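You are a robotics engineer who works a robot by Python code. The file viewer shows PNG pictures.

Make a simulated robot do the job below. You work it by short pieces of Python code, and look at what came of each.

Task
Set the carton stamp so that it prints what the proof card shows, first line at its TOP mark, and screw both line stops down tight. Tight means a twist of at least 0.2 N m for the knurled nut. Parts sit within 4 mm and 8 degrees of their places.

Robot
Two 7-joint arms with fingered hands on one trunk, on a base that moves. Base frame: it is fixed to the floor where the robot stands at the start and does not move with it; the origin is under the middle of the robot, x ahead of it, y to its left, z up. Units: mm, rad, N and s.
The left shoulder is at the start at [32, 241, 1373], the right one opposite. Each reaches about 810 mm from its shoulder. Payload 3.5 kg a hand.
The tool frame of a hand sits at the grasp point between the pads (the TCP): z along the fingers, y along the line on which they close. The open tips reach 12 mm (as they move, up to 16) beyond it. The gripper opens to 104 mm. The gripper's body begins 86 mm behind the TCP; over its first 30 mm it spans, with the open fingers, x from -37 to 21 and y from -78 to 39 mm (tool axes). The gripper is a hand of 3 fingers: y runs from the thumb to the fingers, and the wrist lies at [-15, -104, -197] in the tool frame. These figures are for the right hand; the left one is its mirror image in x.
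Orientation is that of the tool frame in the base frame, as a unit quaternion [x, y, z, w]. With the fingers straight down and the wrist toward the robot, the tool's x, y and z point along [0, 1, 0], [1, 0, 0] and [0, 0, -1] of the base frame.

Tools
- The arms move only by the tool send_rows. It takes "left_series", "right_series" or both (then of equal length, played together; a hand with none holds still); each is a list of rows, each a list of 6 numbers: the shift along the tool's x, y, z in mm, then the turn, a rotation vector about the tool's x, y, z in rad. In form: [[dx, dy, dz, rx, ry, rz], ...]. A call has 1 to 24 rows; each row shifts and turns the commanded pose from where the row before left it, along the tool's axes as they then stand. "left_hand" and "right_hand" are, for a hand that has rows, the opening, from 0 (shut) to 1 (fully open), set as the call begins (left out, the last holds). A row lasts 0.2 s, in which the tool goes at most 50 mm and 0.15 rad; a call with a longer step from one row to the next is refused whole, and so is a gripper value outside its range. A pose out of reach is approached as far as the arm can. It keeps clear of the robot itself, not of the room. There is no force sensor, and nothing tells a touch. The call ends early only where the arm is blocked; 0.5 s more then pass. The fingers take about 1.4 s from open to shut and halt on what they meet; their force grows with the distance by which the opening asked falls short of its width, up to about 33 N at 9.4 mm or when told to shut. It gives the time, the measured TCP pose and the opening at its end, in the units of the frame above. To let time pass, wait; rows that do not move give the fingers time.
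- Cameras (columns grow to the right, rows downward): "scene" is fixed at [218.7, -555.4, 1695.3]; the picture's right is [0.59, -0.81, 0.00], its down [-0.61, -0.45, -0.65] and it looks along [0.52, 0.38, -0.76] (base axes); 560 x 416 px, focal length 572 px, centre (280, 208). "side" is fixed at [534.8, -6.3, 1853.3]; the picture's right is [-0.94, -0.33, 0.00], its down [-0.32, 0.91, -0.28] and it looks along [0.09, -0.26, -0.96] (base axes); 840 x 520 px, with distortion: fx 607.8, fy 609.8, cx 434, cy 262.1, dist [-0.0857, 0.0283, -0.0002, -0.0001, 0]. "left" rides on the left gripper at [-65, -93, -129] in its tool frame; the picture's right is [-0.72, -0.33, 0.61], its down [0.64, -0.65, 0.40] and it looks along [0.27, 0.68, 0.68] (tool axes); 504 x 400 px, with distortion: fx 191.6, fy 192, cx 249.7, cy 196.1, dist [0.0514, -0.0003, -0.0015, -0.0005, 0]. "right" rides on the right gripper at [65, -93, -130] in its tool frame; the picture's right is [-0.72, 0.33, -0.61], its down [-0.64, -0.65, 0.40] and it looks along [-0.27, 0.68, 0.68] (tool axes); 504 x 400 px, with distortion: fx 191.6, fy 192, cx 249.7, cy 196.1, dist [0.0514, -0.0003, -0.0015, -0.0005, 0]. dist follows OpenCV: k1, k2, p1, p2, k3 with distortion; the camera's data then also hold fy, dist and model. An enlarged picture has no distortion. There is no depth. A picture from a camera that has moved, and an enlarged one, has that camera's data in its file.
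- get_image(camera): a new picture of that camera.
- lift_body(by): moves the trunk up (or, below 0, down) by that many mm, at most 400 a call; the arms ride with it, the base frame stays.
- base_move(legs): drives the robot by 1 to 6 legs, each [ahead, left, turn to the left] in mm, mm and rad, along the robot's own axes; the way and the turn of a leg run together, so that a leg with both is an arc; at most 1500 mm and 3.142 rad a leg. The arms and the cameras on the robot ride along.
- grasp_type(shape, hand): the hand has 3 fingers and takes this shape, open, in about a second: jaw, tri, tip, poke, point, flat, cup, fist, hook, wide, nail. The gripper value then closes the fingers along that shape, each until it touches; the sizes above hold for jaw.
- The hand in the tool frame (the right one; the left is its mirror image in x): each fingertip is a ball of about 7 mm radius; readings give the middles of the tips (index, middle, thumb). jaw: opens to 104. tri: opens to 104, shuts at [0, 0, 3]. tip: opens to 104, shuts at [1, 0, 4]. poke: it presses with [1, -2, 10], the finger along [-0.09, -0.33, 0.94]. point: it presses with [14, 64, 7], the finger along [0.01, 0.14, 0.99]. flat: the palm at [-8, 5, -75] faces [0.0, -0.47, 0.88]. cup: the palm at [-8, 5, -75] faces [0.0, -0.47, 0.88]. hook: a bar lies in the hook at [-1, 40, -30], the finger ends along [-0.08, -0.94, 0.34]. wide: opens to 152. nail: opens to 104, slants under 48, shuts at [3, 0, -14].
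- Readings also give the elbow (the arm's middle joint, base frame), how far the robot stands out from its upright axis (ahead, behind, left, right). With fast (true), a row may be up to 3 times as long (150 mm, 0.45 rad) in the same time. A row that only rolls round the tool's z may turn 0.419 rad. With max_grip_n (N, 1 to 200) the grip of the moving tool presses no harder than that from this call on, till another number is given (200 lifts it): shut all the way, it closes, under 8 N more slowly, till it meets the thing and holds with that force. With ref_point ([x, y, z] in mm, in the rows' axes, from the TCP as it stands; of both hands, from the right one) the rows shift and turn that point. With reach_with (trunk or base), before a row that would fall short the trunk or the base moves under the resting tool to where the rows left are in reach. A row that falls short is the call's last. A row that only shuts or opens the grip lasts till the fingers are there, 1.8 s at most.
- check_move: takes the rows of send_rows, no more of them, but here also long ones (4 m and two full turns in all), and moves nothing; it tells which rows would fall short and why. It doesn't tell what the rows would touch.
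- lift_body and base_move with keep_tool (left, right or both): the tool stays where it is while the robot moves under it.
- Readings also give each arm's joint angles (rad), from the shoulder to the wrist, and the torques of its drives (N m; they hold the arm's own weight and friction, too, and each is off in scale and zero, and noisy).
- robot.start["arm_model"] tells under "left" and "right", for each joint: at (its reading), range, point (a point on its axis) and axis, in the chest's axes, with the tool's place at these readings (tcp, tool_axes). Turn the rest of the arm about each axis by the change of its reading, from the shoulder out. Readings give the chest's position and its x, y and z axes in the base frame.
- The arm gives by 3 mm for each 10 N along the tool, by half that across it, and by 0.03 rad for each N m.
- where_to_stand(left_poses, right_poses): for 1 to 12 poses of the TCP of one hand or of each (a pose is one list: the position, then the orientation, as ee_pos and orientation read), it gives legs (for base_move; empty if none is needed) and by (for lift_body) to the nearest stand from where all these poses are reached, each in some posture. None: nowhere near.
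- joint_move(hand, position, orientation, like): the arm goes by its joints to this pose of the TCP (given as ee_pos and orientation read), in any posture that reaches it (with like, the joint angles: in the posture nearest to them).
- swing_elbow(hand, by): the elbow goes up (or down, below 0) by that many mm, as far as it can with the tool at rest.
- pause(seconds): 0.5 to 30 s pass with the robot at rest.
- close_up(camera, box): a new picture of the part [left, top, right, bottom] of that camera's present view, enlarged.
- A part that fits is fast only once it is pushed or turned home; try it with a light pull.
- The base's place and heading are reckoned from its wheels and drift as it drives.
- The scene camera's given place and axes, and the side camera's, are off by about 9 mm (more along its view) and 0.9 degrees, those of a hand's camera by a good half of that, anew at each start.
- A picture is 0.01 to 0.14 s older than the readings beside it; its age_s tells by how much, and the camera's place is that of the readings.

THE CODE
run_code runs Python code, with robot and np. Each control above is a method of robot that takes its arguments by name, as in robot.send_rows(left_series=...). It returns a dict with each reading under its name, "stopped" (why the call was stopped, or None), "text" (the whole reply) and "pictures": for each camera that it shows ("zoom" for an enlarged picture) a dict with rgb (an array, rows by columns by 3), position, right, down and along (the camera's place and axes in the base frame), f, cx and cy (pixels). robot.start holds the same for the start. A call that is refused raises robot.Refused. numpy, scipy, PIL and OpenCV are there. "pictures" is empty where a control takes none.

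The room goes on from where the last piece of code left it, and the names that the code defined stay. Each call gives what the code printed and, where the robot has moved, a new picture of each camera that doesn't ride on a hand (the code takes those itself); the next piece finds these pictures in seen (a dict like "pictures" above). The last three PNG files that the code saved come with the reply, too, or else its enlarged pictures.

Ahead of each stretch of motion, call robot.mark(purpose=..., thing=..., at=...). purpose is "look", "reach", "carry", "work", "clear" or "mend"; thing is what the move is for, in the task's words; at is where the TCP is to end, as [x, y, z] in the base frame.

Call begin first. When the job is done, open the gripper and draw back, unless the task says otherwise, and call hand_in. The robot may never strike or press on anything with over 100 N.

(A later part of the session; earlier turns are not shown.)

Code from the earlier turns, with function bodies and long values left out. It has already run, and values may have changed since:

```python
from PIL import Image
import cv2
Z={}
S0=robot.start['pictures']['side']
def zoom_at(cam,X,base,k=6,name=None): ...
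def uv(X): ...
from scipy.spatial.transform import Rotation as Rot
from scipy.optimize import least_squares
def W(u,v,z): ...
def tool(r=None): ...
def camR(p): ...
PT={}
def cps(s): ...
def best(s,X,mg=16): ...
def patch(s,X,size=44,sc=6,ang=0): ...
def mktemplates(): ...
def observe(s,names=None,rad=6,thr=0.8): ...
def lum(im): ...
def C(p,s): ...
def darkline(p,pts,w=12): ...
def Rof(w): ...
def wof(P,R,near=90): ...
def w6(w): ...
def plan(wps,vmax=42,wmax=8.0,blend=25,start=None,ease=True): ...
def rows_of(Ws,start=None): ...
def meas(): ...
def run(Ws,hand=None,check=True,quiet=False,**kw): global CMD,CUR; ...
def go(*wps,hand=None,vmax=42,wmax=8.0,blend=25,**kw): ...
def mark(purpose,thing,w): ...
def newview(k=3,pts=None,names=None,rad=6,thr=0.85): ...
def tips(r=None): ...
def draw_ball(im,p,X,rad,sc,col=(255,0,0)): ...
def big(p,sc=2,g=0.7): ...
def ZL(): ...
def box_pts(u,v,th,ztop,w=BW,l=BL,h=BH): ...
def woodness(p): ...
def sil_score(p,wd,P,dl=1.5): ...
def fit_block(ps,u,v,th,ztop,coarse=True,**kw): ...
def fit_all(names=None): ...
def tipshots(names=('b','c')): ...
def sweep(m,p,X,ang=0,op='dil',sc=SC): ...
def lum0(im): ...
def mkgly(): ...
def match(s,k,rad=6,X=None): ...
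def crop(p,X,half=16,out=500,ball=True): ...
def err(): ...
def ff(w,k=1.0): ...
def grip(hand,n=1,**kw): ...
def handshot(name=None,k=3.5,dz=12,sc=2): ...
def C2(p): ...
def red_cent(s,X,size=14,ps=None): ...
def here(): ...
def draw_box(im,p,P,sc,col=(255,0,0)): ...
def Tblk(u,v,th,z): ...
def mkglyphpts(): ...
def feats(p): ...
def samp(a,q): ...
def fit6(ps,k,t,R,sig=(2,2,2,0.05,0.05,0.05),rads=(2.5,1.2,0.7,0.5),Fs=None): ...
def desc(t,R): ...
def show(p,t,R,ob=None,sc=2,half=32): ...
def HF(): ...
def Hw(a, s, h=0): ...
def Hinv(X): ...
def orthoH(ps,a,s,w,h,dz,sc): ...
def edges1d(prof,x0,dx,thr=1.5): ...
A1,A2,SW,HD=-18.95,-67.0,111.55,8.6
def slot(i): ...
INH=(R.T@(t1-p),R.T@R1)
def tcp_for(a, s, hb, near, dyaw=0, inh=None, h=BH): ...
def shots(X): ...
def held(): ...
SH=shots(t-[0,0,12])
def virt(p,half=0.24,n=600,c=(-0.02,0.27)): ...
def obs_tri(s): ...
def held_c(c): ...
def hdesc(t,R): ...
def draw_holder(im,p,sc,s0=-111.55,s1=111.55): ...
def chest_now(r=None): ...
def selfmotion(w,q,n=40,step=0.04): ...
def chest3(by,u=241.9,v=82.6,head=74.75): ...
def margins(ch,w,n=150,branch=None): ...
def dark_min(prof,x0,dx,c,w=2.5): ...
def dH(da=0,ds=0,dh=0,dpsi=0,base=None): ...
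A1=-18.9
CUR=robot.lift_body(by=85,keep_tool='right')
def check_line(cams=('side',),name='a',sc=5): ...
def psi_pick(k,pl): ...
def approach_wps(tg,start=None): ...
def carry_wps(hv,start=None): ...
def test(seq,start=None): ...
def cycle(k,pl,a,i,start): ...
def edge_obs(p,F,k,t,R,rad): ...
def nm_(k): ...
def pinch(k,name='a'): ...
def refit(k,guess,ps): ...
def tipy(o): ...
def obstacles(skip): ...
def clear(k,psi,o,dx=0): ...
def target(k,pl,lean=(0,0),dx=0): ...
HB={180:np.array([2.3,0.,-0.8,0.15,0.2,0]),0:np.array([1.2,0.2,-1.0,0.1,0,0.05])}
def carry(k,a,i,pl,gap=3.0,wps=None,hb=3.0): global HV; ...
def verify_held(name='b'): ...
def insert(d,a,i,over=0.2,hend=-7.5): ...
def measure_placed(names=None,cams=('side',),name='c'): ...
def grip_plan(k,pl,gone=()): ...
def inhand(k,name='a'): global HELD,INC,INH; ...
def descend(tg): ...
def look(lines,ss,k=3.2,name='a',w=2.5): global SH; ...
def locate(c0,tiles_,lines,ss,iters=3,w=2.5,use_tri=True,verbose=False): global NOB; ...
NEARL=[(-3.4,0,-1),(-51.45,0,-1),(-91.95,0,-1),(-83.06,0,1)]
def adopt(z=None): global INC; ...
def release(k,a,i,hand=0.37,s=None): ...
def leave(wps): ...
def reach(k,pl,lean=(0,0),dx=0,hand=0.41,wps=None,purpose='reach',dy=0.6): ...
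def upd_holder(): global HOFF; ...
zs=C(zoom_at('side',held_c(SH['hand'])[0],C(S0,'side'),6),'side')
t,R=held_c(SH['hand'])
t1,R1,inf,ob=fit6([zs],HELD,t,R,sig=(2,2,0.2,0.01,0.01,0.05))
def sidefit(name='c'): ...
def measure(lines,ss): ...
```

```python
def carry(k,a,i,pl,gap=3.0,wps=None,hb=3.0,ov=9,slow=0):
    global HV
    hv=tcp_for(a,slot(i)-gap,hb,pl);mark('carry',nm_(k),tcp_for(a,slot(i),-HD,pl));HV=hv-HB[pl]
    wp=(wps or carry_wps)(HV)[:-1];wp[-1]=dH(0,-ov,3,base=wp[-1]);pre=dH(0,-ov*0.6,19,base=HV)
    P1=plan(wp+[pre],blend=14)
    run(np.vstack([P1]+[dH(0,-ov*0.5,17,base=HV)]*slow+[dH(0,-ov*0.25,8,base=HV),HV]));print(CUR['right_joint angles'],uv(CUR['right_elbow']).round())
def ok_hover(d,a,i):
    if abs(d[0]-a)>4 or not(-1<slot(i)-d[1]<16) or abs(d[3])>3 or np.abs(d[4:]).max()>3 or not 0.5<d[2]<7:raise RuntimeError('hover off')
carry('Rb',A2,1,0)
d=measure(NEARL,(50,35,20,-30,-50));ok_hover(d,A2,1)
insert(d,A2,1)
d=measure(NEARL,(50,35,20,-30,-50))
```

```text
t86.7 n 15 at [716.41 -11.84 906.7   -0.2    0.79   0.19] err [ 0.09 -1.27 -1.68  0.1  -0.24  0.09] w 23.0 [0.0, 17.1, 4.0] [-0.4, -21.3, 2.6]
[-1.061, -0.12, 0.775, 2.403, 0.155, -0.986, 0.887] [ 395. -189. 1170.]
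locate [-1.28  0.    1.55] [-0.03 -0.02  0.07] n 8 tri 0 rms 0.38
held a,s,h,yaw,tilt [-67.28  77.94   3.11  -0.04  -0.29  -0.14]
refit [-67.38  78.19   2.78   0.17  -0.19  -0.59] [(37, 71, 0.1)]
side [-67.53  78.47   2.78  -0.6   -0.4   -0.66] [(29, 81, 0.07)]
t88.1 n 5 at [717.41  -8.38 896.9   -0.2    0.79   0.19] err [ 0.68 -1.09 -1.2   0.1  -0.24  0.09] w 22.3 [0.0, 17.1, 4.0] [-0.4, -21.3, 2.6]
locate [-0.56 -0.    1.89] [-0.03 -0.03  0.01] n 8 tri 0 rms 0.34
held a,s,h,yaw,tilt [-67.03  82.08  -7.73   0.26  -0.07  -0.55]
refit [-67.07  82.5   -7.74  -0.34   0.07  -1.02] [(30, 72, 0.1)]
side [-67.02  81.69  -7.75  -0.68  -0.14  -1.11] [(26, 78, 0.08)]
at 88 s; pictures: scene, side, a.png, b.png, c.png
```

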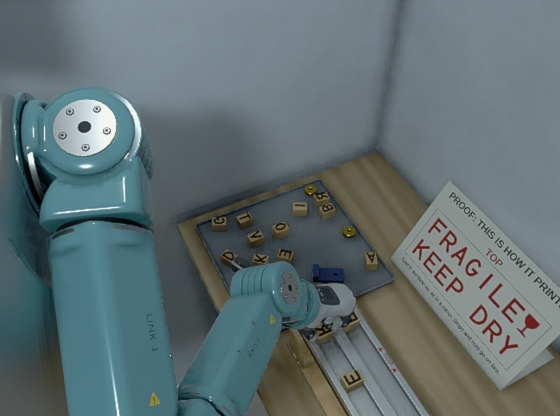

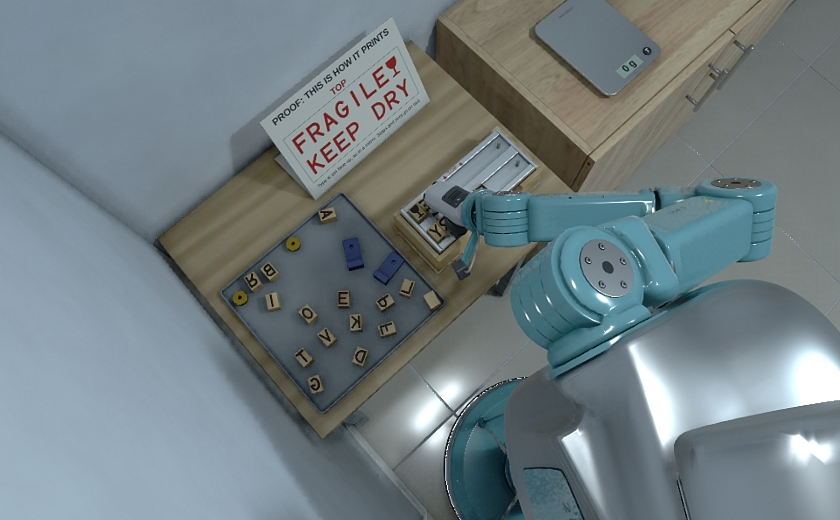

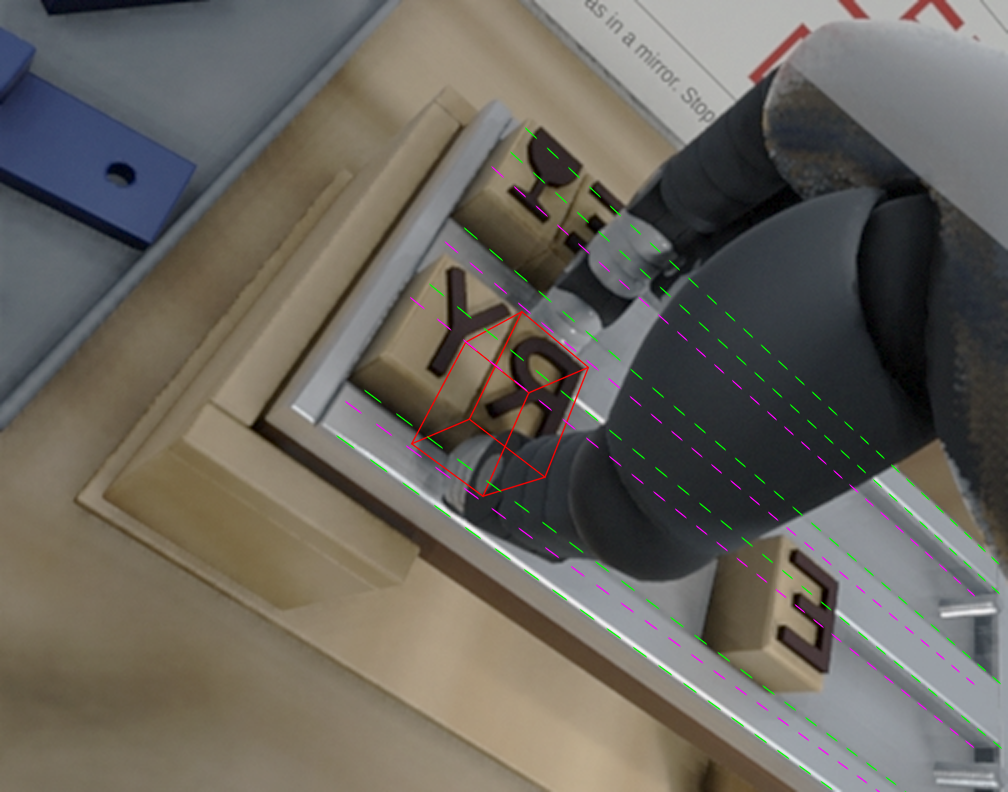

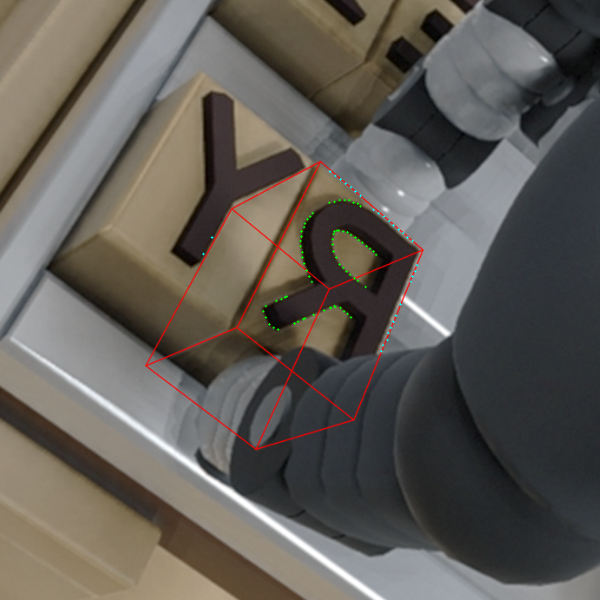

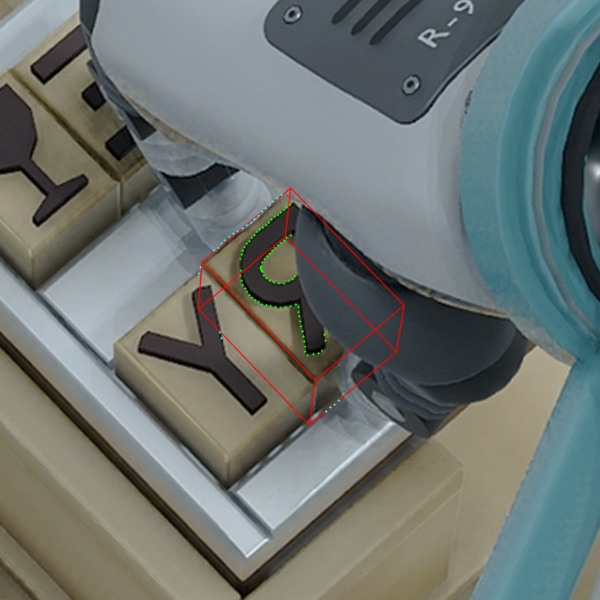

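```python
release('Rb',A2,1,hand=0.32);OPEN=0.32
BIAS=np.array([1.4,-0.2,-0.7,0.05,0,0.05])
reach('D',180,hand=0.41);pinch('D');print(CUR['right_joint angles'])
print(test(carry_wps(tcp_for(A2,slot(2)-3,3,180))+[tcp_for(A2,slot(2),-8,180)]))
```

```text
t89.6 n 1 at [717.18  -7.93 897.    -0.2    0.83   0.04] err [ 0.45 -0.65 -1.1   0.1  -0.2  -0.06] w 31.6 [0.5, 22.5, 3.8] [0.4, -24.7, 3.6]
t94.3 n 16 at [656.06 239.29 847.9  119.65   0.36   0.06] err [ 2.38 -1.17 -1.46  0.1   0.36  0.11] w 41.0 [0.1, 28.1, 3.8] [0.0, -28.7, 3.2]
t95.4 n 4 at [654.12 239.96 825.1  119.53   0.36   0.06] err [ 0.74 -0.79 -0.49 -0.02  0.36  0.11] w 41.0 [0.1, 28.1, 3.8] [0.0, -28.7, 3.2]
t96.9 n 1 at [654.16 240.1  825.3  119.53   0.36   0.06] err [ 0.79 -0.65 -0.29 -0.02  0.36  0.11] w 22.2 [0.4, 16.8, 4.2] [-0.5, -20.0, 3.0]
in hand [-1.3  -0.22  4.1 ] yc -0.8 pose [655.59 240.36 820.6  -60.03   0.13  -0.02] map [655.37 239.74 -60.4 ] [(70, 92, 0.08)]
[-0.578, 0.822, 0.105, 1.862, 1.319, -0.752, -0.951]
ok
at 97 s; pictures: scene, side, a.png
```

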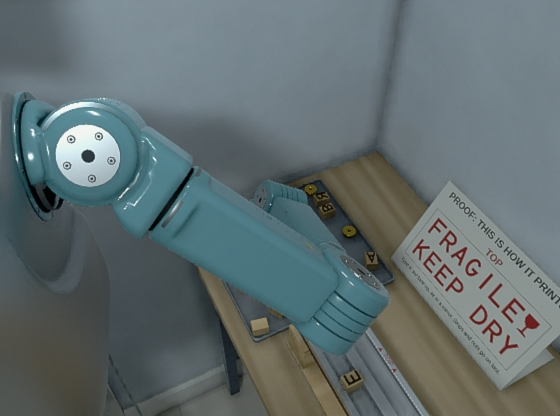

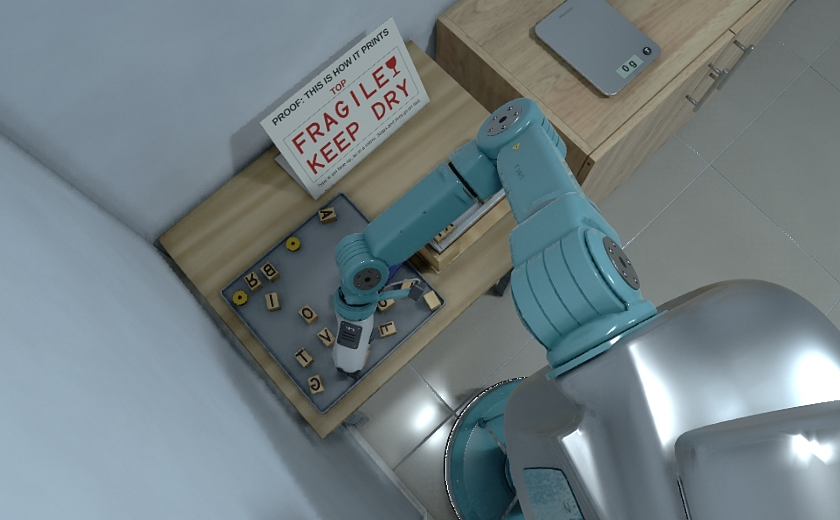

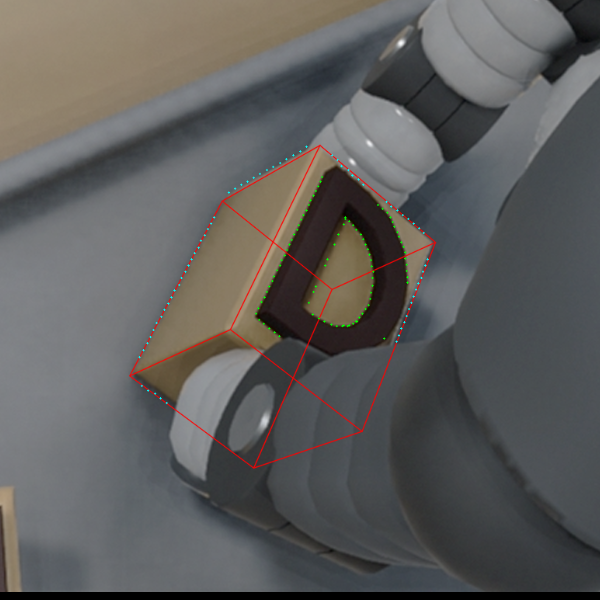

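```python
FARL2=[(-50.85,0,1),(-34.5,0,-1),(-82.25,0,-1),(-2.88,0,1)]
carry('D',A2,2,180)
d=measure(FARL2,(35,20,5,-30,-45));ok_hover(d,A2,2)
for ss in (30,15,-35):print(ss,edges1d(orthoH(SH['tiles'],-45,ss,12,110,0,10).astype(float).mean((1,2)),10,-0.1,2.5))
```

```text
t99.8 n 12 at [716.32 -32.1  909.6  180.22   0.02   0.26] err [ 1.28 -0.99  0.16  0.09 -0.02  0.02] w 21.7 [0.4, 18.2, 4.2] [-0.5, -20.0, 3.0]
[-1.065, 0.634, 0.869, 1.803, 1.55, -1.744, -2.377] [ 621. -186. 1201.]
locate [-0.67 -0.67 -0.67] [-0.02 -0.03  0.27] n 19 tri 2 rms 0.21
held a,s,h,yaw,tilt [-66.83  59.1    4.     0.13  -0.18   0.09]
refit [-66.84  59.19   3.79   0.12  -0.04   0.17] [(46, 93, 0.08)]
side [-66.81  59.43   3.79  -4.45  -0.26  -0.21] [(22, 9, 0.13)]
30 [(9.2, -2.6), (8.8, 9.1), (7.8, 3.8), (6.5, -3.4), (-2.5, -3.5), (-29.7, -6.5), (-32.1, 6.4), (-34.3, 11.5), (-50.5, -8.5), (-51.1, 5.4), (-75.6, -5.1), (-79.4, 4.6), (-82.0, 8.5), (-82.7, -6.1), (-90.8, -5.7), (-91.5, 4.0)]
15 [(9.3, -2.7), (8.9, 9.3), (7.9, 4.1), (6.6, -3.7), (6.0, 8.9), (5.4, -2.8), (4.4, 3.0), (-2.7, -4.1), (-3.6, 13.9), (-29.1, -6.4), (-29.8, -10.6), (-32.0, 5.9), (-34.3, 19.4), (-34.8, -3.2), (-50.4, -13.5), (-51.1, 11.6), (-75.7, -9.8), (-79.4, 3.8), (-81.9, 12.4), (-82.6, -9.0), (-90.7, -6.3)]
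-35 [(9.4, -2.8), (9.0, 9.7), (8.0, 5.0), (6.7, -3.6), (6.0, 11.9), (-2.0, 7.2), (-2.6, -17.3), (-3.5, 15.7), (-26.4, -8.2), (-29.3, -4.5), (-31.9, 6.5), (-34.2, 14.2), (-50.3, -15.5), (-50.9, 16.1), (-72.3, -4.7), (-75.5, -6.8), (-79.3, 4.1), (-82.0, 12.0), (-90.7, -12.4)]
at 100 s; pictures: scene, side, a.png, b.png, c.png
```

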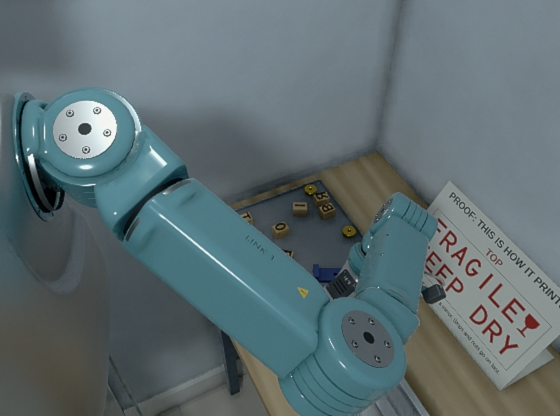

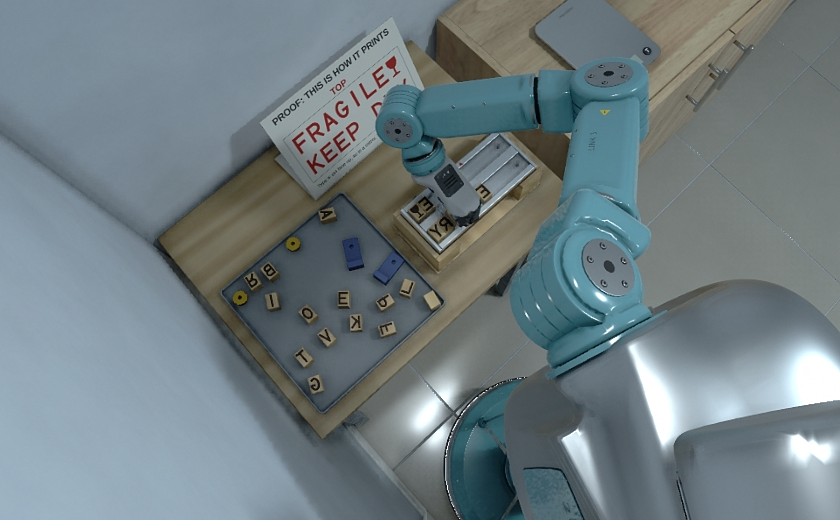

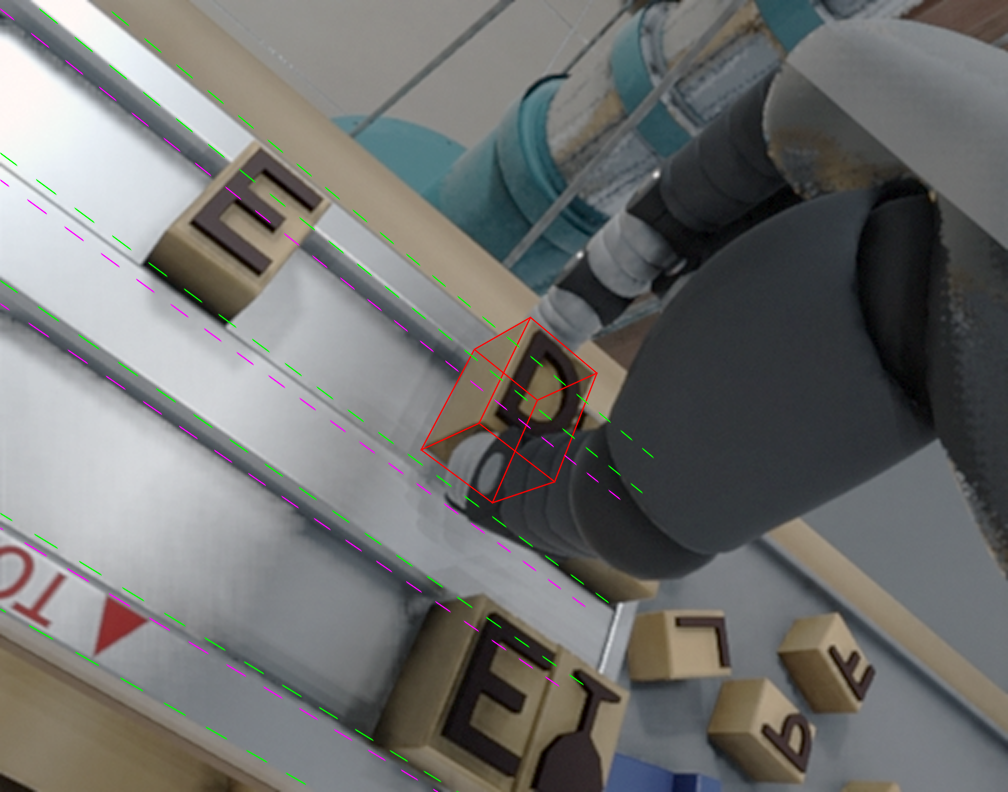

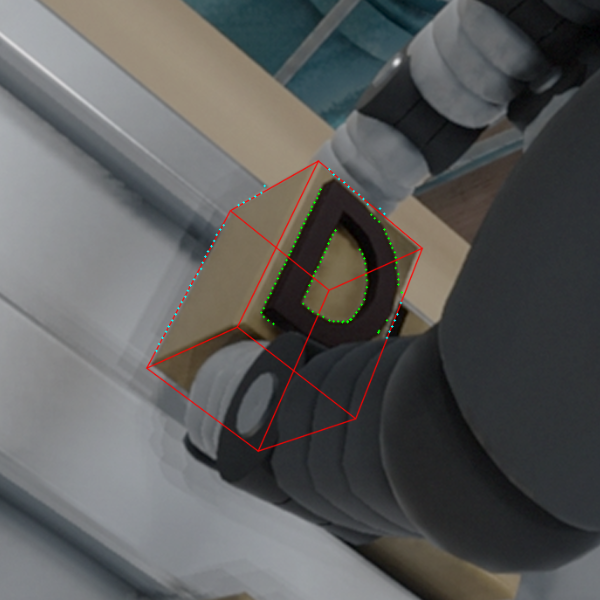

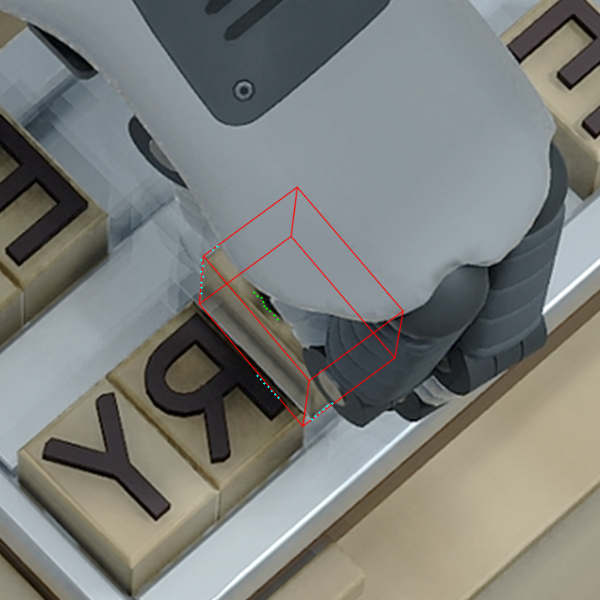

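```python
FARL2=[(-50.8,0,1),(-34.6,0,-1),(-82.3,0,-1),(-3.05,0,1)]
def seated(d,a,i,s=None):
    s=slot(i) if s is None else s
    if abs(d[0]-a)>1.5 or abs(d[1]-s)>1.6 or d[2]>-6 or abs(d[3])>3 or np.abs(d[4:]).max()>3.5:raise RuntimeError('not seated')
insert(d,A2,2)
d=measure(FARL2,(35,20,5,-30,-45));seated(d,A2,2)
release('D',A2,2,hand=0.33);OPEN=0.33
reach('sp',180,hand=0.41);pinch('sp')
```

```text
t101.2 n 5 at [716.62 -29.24 897.5  180.37  -0.12   0.47] err [ 1.78 -0.68 -0.65  0.25 -0.16  0.24] w 21.7 [0.4, 18.2, 4.2] [-0.5, -20.0, 3.0]
locate [ 1.27 -0.61  0.82] [-0.03 -0.02  0.11] n 19 tri 2 rms 0.16
held a,s,h,yaw,tilt [-67.16  61.69  -8.55  -0.     0.03   0.21]
refit [-67.39  61.56  -8.77   0.74   0.45   0.12] [(45, 103, 0.11)]
side [-66.3   64.25  -8.79   1.14   0.44   0.  ] [(7, 10, 0.05)]
t102.7 n 1 at [716.7  -28.97 897.5  180.22  -0.14   0.22] err [ 1.86 -0.41 -0.65  0.09 -0.18 -0.02] w 33.8 [0.5, 23.7, 3.9] [-0.8, -26.5, 3.2]
t105.5 n 6 at [646.46  82.45 847.8  168.63   0.23   0.11] err [ 1.35 -0.97 -1.56  0.05  0.23  0.16] w 41.4 [1.3, 27.8, 4.4] [-0.2, -29.0, 3.6]
t106.6 n 4 at [645.55  83.33 824.1  168.63   0.23   0.11] err [ 0.42 -0.32 -1.52  0.05  0.23  0.16] w 41.4 [1.3, 27.8, 4.4] [-0.2, -29.0, 3.6]
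t108.1 n 1 at [645.64  83.15 824.1  168.63   0.23   0.11] err [ 0.51 -0.5  -1.52  0.05  0.23  0.16] w 22.9 [0.6, 16.0, 4.2] [0.2, -22.5, 2.7]
in hand [-2.04 -1.97  4.18] yc -2.5 pose [648.54  84.38 820.63 -11.6    0.25   0.07] map [647.1   83.1  -11.37] [(59, 0, 0.04)]
at 108 s; pictures: scene, side, b.png, c.png, a.png
```

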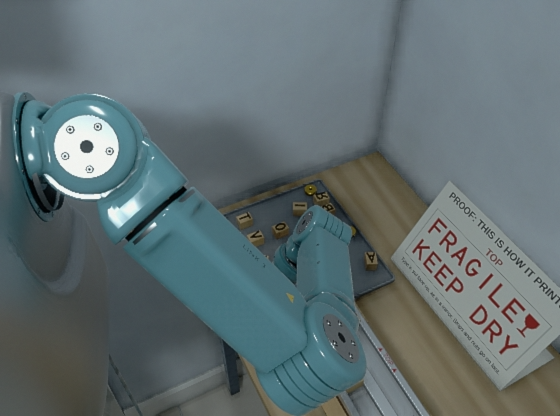

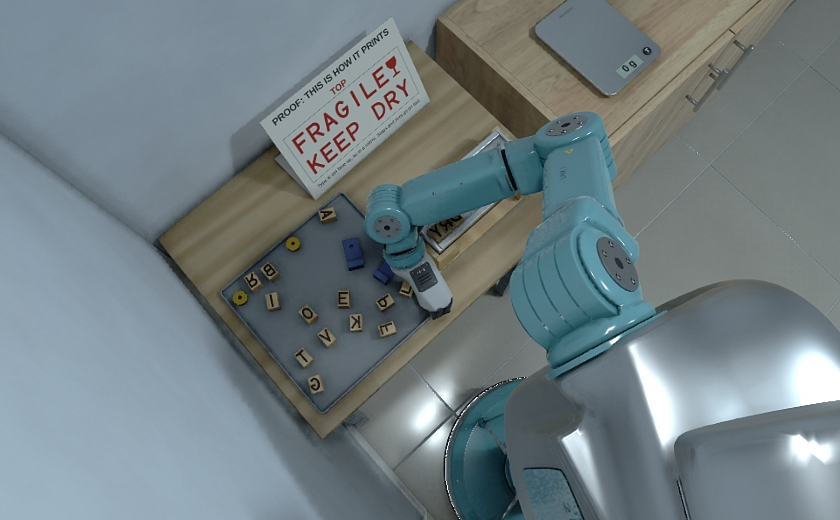

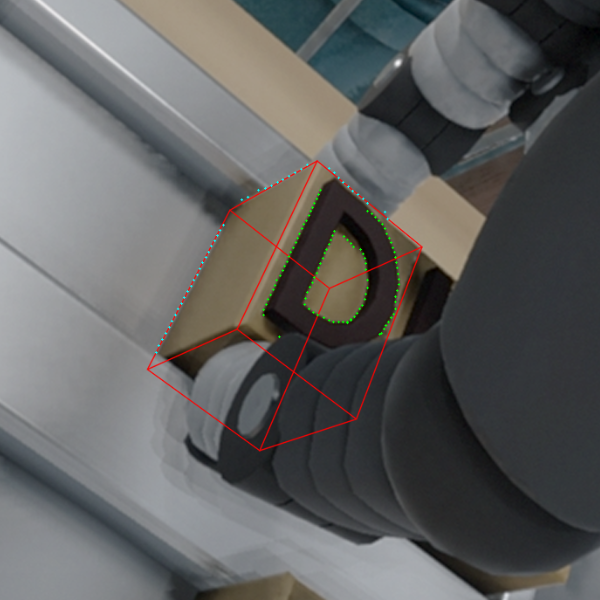

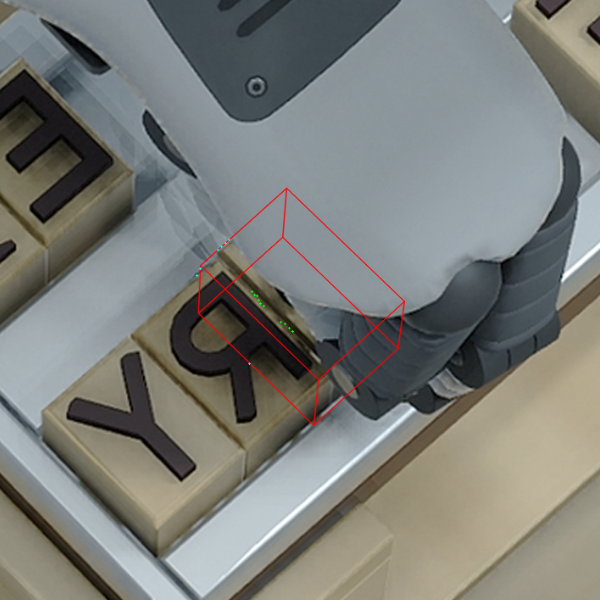

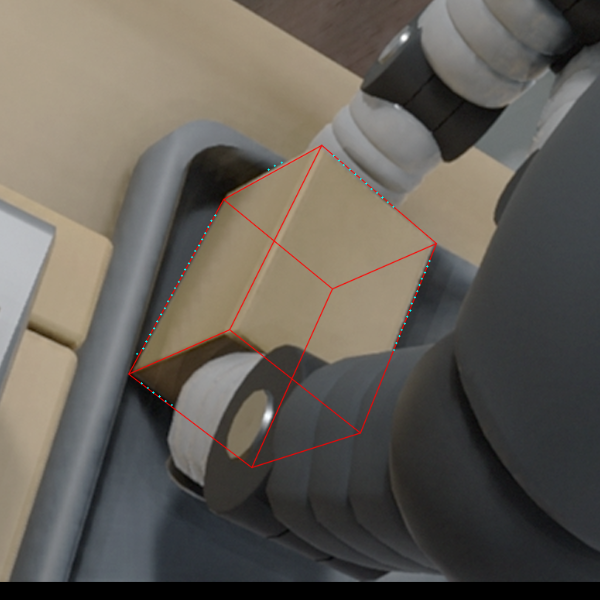

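```python
def sidefit(name='c'):
    t,R=held_c(SH['hand']);zs=C(zoom_at('side',t,C(S0,'side'),6),'side')
    try:t1,R1,inf,ob=fit6([zs],HELD,t,R,sig=(2,2,0.2,0.01,0.01,0.05))
    except Exception: return None
    d=hdesc(t1,R1);good=inf[0][0]>=22 and inf[0][1]>=30
    if good:print('side',d,inf)
    if name:Image.fromarray(show(zs,t1 if good else t,R1 if good else R,ob[0] if good else None,half=50)).save(name+'.png')
    return d if good else None
carry('sp',A2,3,180)
d=measure(FARL2,(20,10,-30,-45,-60));ok_hover(d,A2,3)
insert(d,A2,3)
d=measure(FARL2,(20,10,-30,-45,-60));seated(d,A2,3)
```

```text
t110.5 n 10 at [718.04 -51.3  908.9  180.88  -0.1    0.06] err [ 4.49  0.6  -0.61  0.11 -0.07  0.02] w 22.5 [0.6, 16.0, 4.2] [0.2, -22.5, 2.7]
[-1.094, 0.606, 0.892, 1.778, 1.538, -1.749, -2.45] [ 613. -188. 1205.]
locate [-0.32  0.85 -0.01] [-0.01 -0.02  0.11] n 20 tri 2 rms 0.14
held a,s,h,yaw,tilt [-65.37  38.26   3.19   0.19   0.     0.18]
refit [-65.55  38.31   3.01   1.04   0.57   0.66] [(56, 0, 0.05)]
t112.0 n 6 at [714.14 -48.61 898.1  179.96  -0.1    0.06] err [ 2.07 -0.13 -0.9   0.22 -0.07  0.02] w 22.3 [0.6, 16.0, 4.2] [0.2, -22.5, 2.7]
locate [-1.46 -0.05  0.8 ] [-0.03  0.    0.23] n 20 tri 2 rms 0.15
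held a,s,h,yaw,tilt [-67.94  41.61  -7.3    0.05   0.53   0.69]
refit [-68.05  41.6   -7.35   0.34   1.04   0.18] [(50, 0, 0.05)]
at 112 s; pictures: scene, side, a.png, b.png, c.png
```

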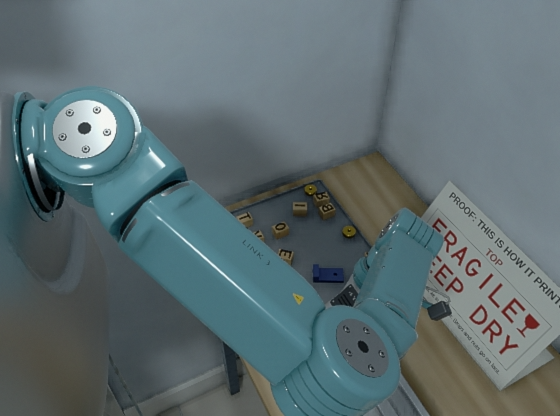

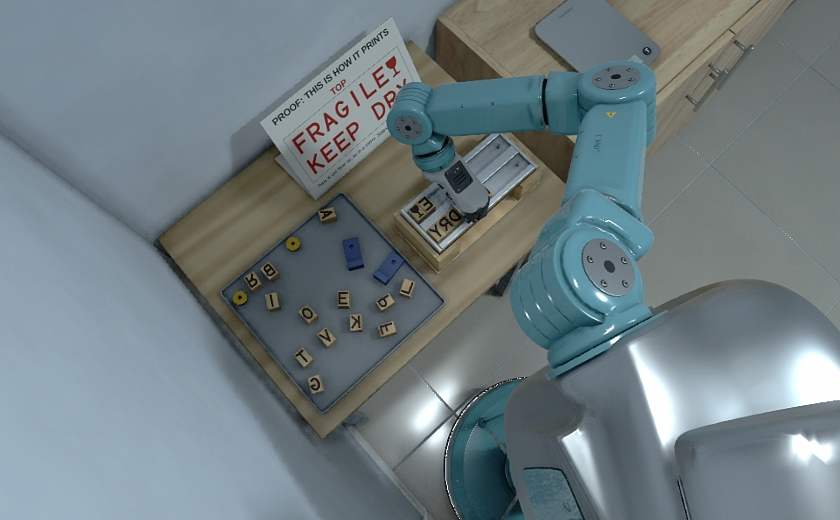

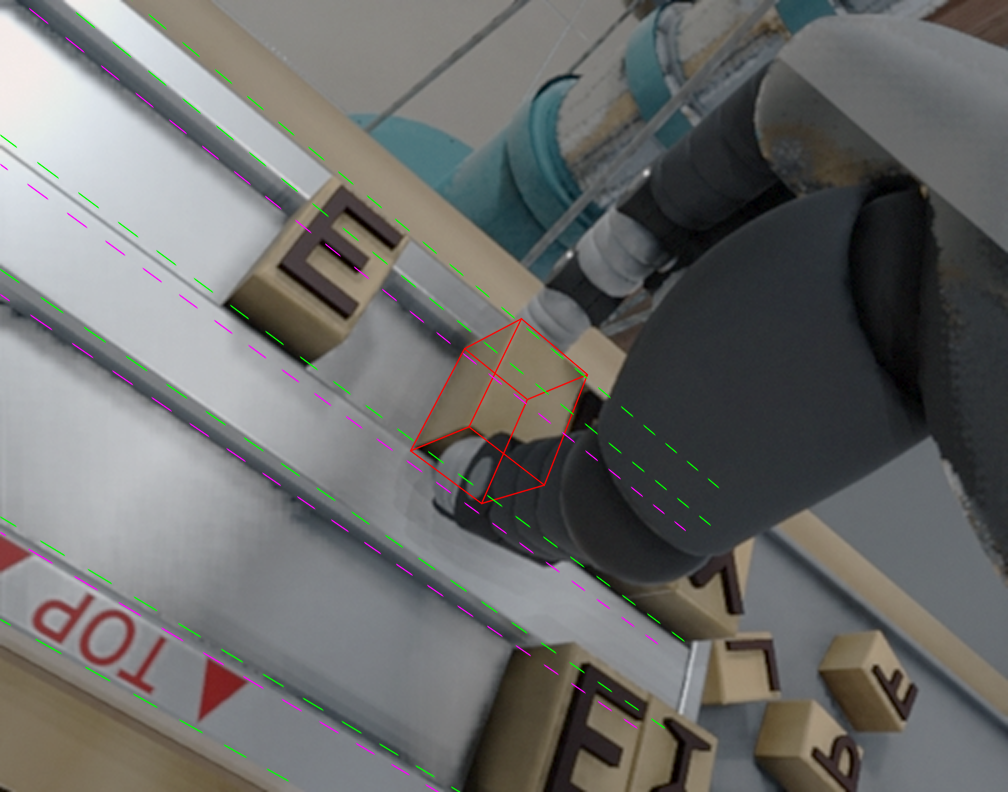

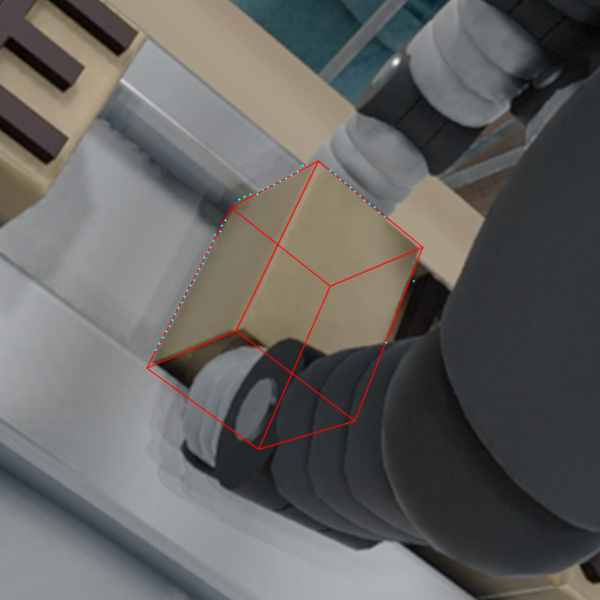

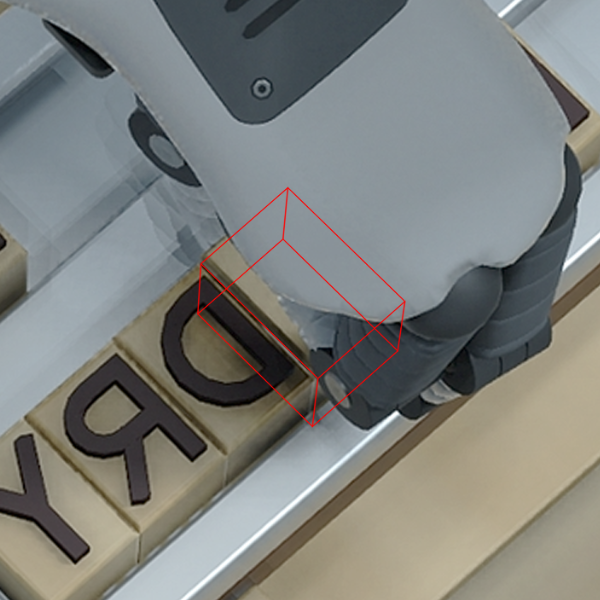

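```python
release('sp',A2,3,hand=0.39);OPEN=0.39
print(grip_plan('L',180),clear('L',psi_pick('L',180),0.39))
reach('L',180,hand=0.39);pinch('L')
```

```text
t113.6 n 1 at [714.18 -48.47 898.3  179.96  -0.1    0.06] err [ 2.12  0.01 -0.7   0.22 -0.07  0.02] w 38.1 [0.5, 26.5, 3.8] [0.6, -27.9, 2.0]
(np.float64(0.41), 3, np.float64(0.5), array([ 8. ,  6. ,  6.7, 38.7])) [(3.4, 'P'), (34.8, 'stop2')]
t116.7 n 13 at [693.24 101.14 848.8  118.27   0.15  -0.05] err [ 2.42 -0.23 -0.56 -0.16  0.15  0.  ] w 38.1 [0.5, 26.5, 3.8] [0.6, -27.9, 2.0]
t117.7 n 4 at [692.15 101.7  825.1  118.27   0.15  -0.05] err [ 1.64  0.32 -0.22 -0.16  0.15  0.  ] w 38.1 [0.5, 26.5, 3.8] [0.6, -27.9, 2.0]
t119.2 n 1 at [692.02 101.52 825.2  118.27   0.15  -0.05] err [ 1.51  0.14 -0.12 -0.16  0.15  0.  ] w 22.4 [-0.6, 16.9, 3.5] [0.0, -20.8, 3.2]
in hand [-0.65 -0.74  5.24] yc -1.2 pose [693.02 101.23 820.59 -61.09   1.13  -0.63] map [692.51 100.64 -61.52] [(68, 79, 0.1)]
at 119 s; pictures: scene, side, a.png
```

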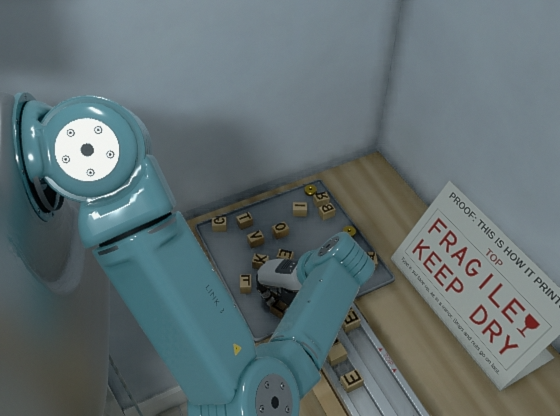

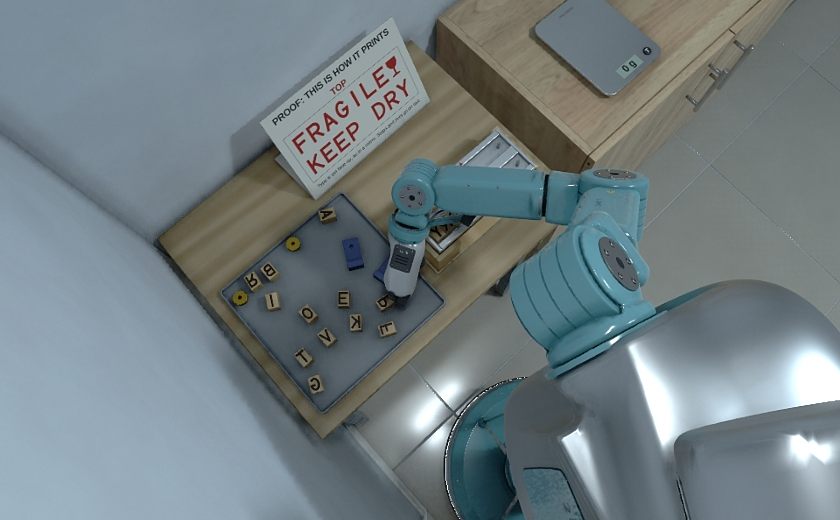

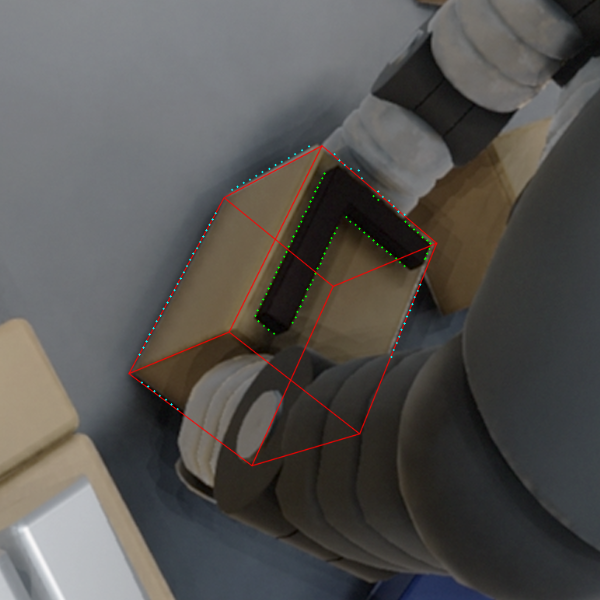

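```python
def soften():
    # trust only half of a fitted tilt: the piece stood upright on the tray
    global INH
    p,R=tool();Rb=R@INH[1];d=desc(p,Rb);R0=Tblk(0,0,d[3],0)[1];rv=Rot.from_matrix(Rb@R0.T).as_rotvec()
    INH=(INH[0],R.T@Rot.from_rotvec(rv*0.4).as_matrix()@R0)
def setit(k,a,i,pl,lines,ss,gap=3.0,over=0.2,**kw):
    soften();carry(k,a,i,pl,gap=gap,**kw)
    d=measure(lines,ss);ok_hover(d,a,i)
    HB[pl][:3]+=0.35*(d[:3]-[a,slot(i)-gap,3])
    insert(d,a,i,over=over)
    d=measure(lines,ss);seated(d,a,i);return d
FARL=[(-2.88,0,1),(-50.85,0,1),(-34.5,0,-1)]
d=setit('L',A1,2,180,FARL,(35,25,15,-30,-50))
```

```text
t122.5 n 14 at [763.92 -30.27 909.4  179.96  -0.47  -0.12] err [ 1.35 -0.35 -1.16  0.05 -0.15  0.05] w 22.4 [-0.6, 16.9, 3.5] [0.0, -20.8, 3.2]
[-0.962, 0.717, 0.89, 1.602, 1.538, -1.815, -2.466] [ 644. -161. 1190.]
locate [ 0.47 -0.03  0.38] [0.   0.01 0.1 ] n 16 tri 2 rms 0.17
held a,s,h,yaw,tilt [-18.76  58.74   3.25  -0.29   0.67   0.39]
refit [-19.14  58.89   2.85  -0.06   1.2    0.55] [(65, 74, 0.08)]
t123.9 n 5 at [764.39 -26.86 899.8  179.8   -0.31  -0.08] err [ 1.61  0.2  -0.41 -0.11  0.    0.09] w 22.4 [-0.6, 16.9, 3.5] [0.3, -19.6, 3.1]
locate [-1.26 -0.44  0.09] [-0.01  0.01  0.02] n 16 tri 2 rms 0.18
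held a,s,h,yaw,tilt [-19.54  62.13  -7.19  -0.05   1.22   0.61]
refit [-19.77  61.96  -7.19   0.5    1.22   0.89] [(58, 68, 0.07)]
at 124 s; pictures: scene, side, a.png, b.png, c.png
```

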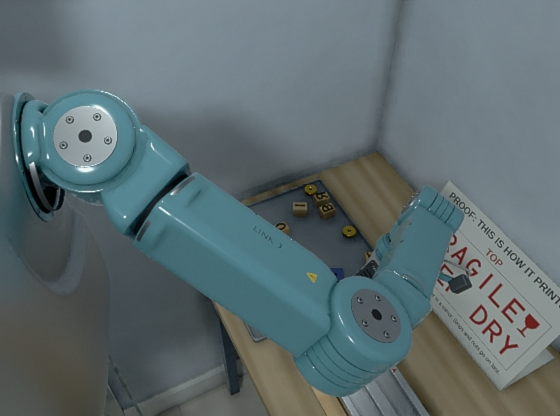

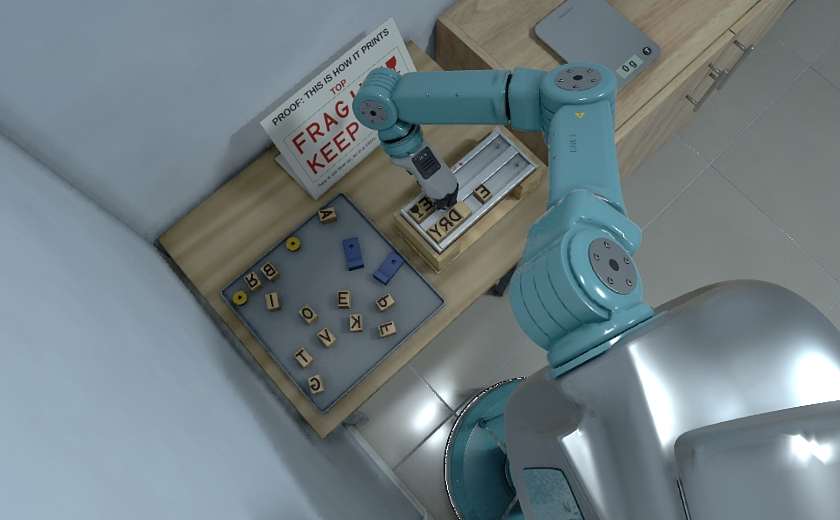

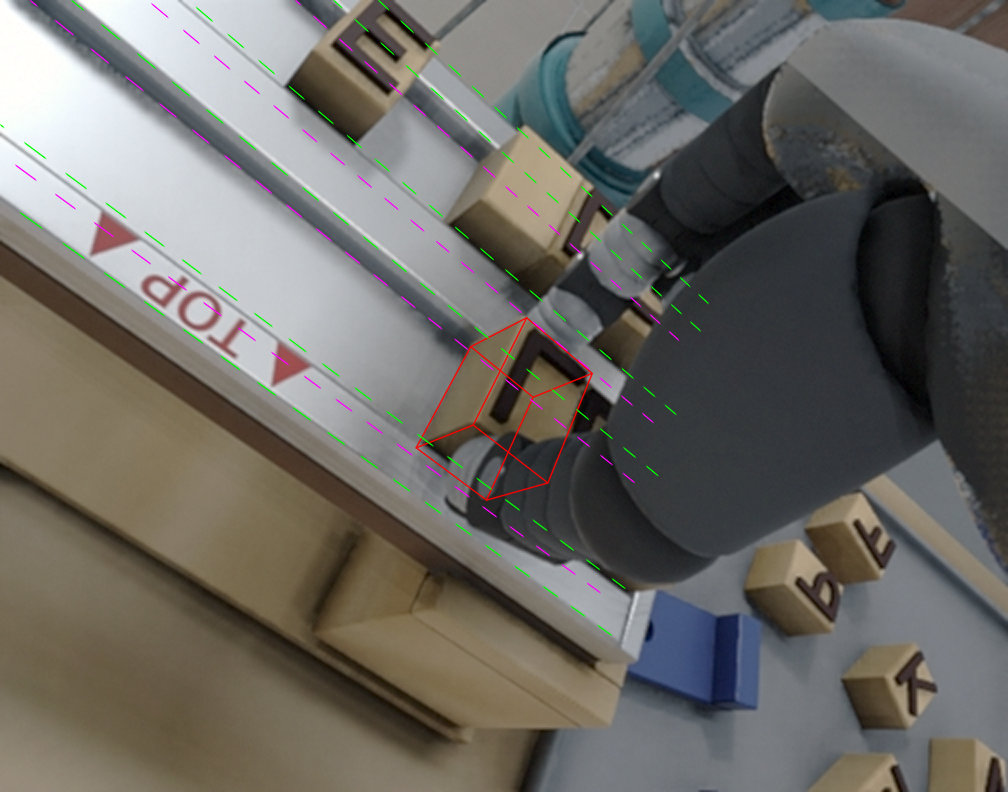

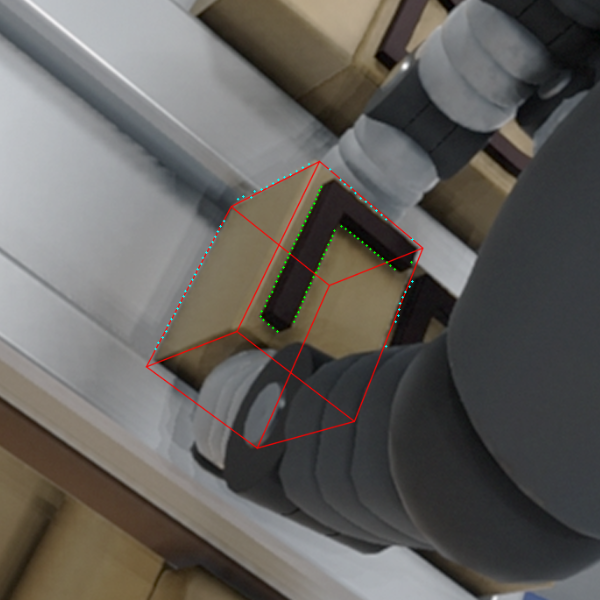

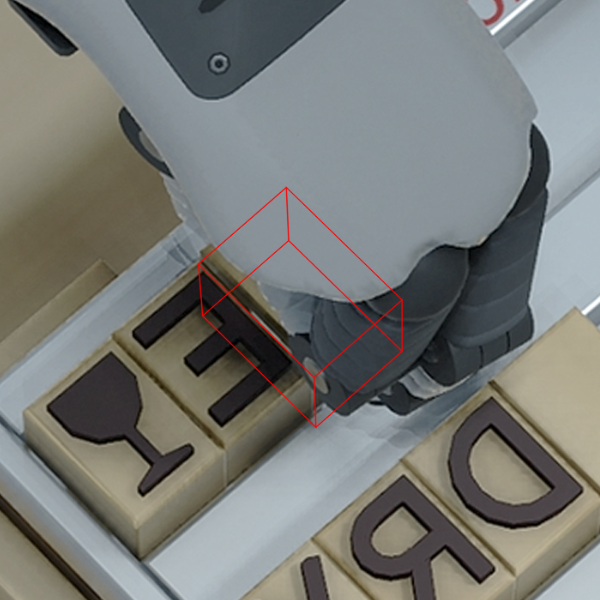

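```python
release('L',A1,2,hand=0.32);OPEN=0.32
print(grip_plan('I',180))
BIAS=np.array([1.3,-0.1,-0.7,0.05,0.1,0.05])
reach('I',180,hand=0.36,dx=-2);print(CUR['right_joint angles']);pinch('I')
```

```text
t125.4 n 1 at [764.51 -26.45 899.7  179.8   -0.47  -0.12] err [ 1.73  0.6  -0.51 -0.11 -0.15  0.05] w 32.3 [0.0, 23.8, 3.7] [0.2, -25.3, 2.6]
(np.float64(0.36), -3, np.float64(0.5), array([ 5.4,  3.4, 36. ,  3.6]))
t128.8 n 9 at [830.81 294.1  848.9  153.7   -0.16   0.16] err [-0.37 -0.98 -0.46  0.2  -0.06  0.21] w 35.3 [0.3, 25.6, 4.5] [-0.1, -26.8, 3.1]
t130.0 n 4 at [831.67 293.31 824.3  153.7   -0.08   0.08] err [-0.   -2.03 -0.99  0.2   0.02  0.13] w 35.3 [0.3, 25.6, 4.5] [-0.1, -26.8, 3.1]
[0.546, 0.796, -0.18, 0.515, 1.426, -1.527, -2.149]
t131.3 n 1 at [831.76 293.13 824.4  153.59  -0.16   0.16] err [ 0.09 -2.21 -0.89  0.09 -0.06  0.21] w 23.6 [-0.1, 16.0, 3.8] [-0.1, -20.9, 3.3]
in hand [ 1.34 -0.6   3.77] yc -1.6 pose [831.99 291.55 820.62 -25.56  -0.03  -0.27] map [832.12 292.92 -26.45] [(69, 57, 0.05)]
at 131 s; pictures: scene, side, a.png
```

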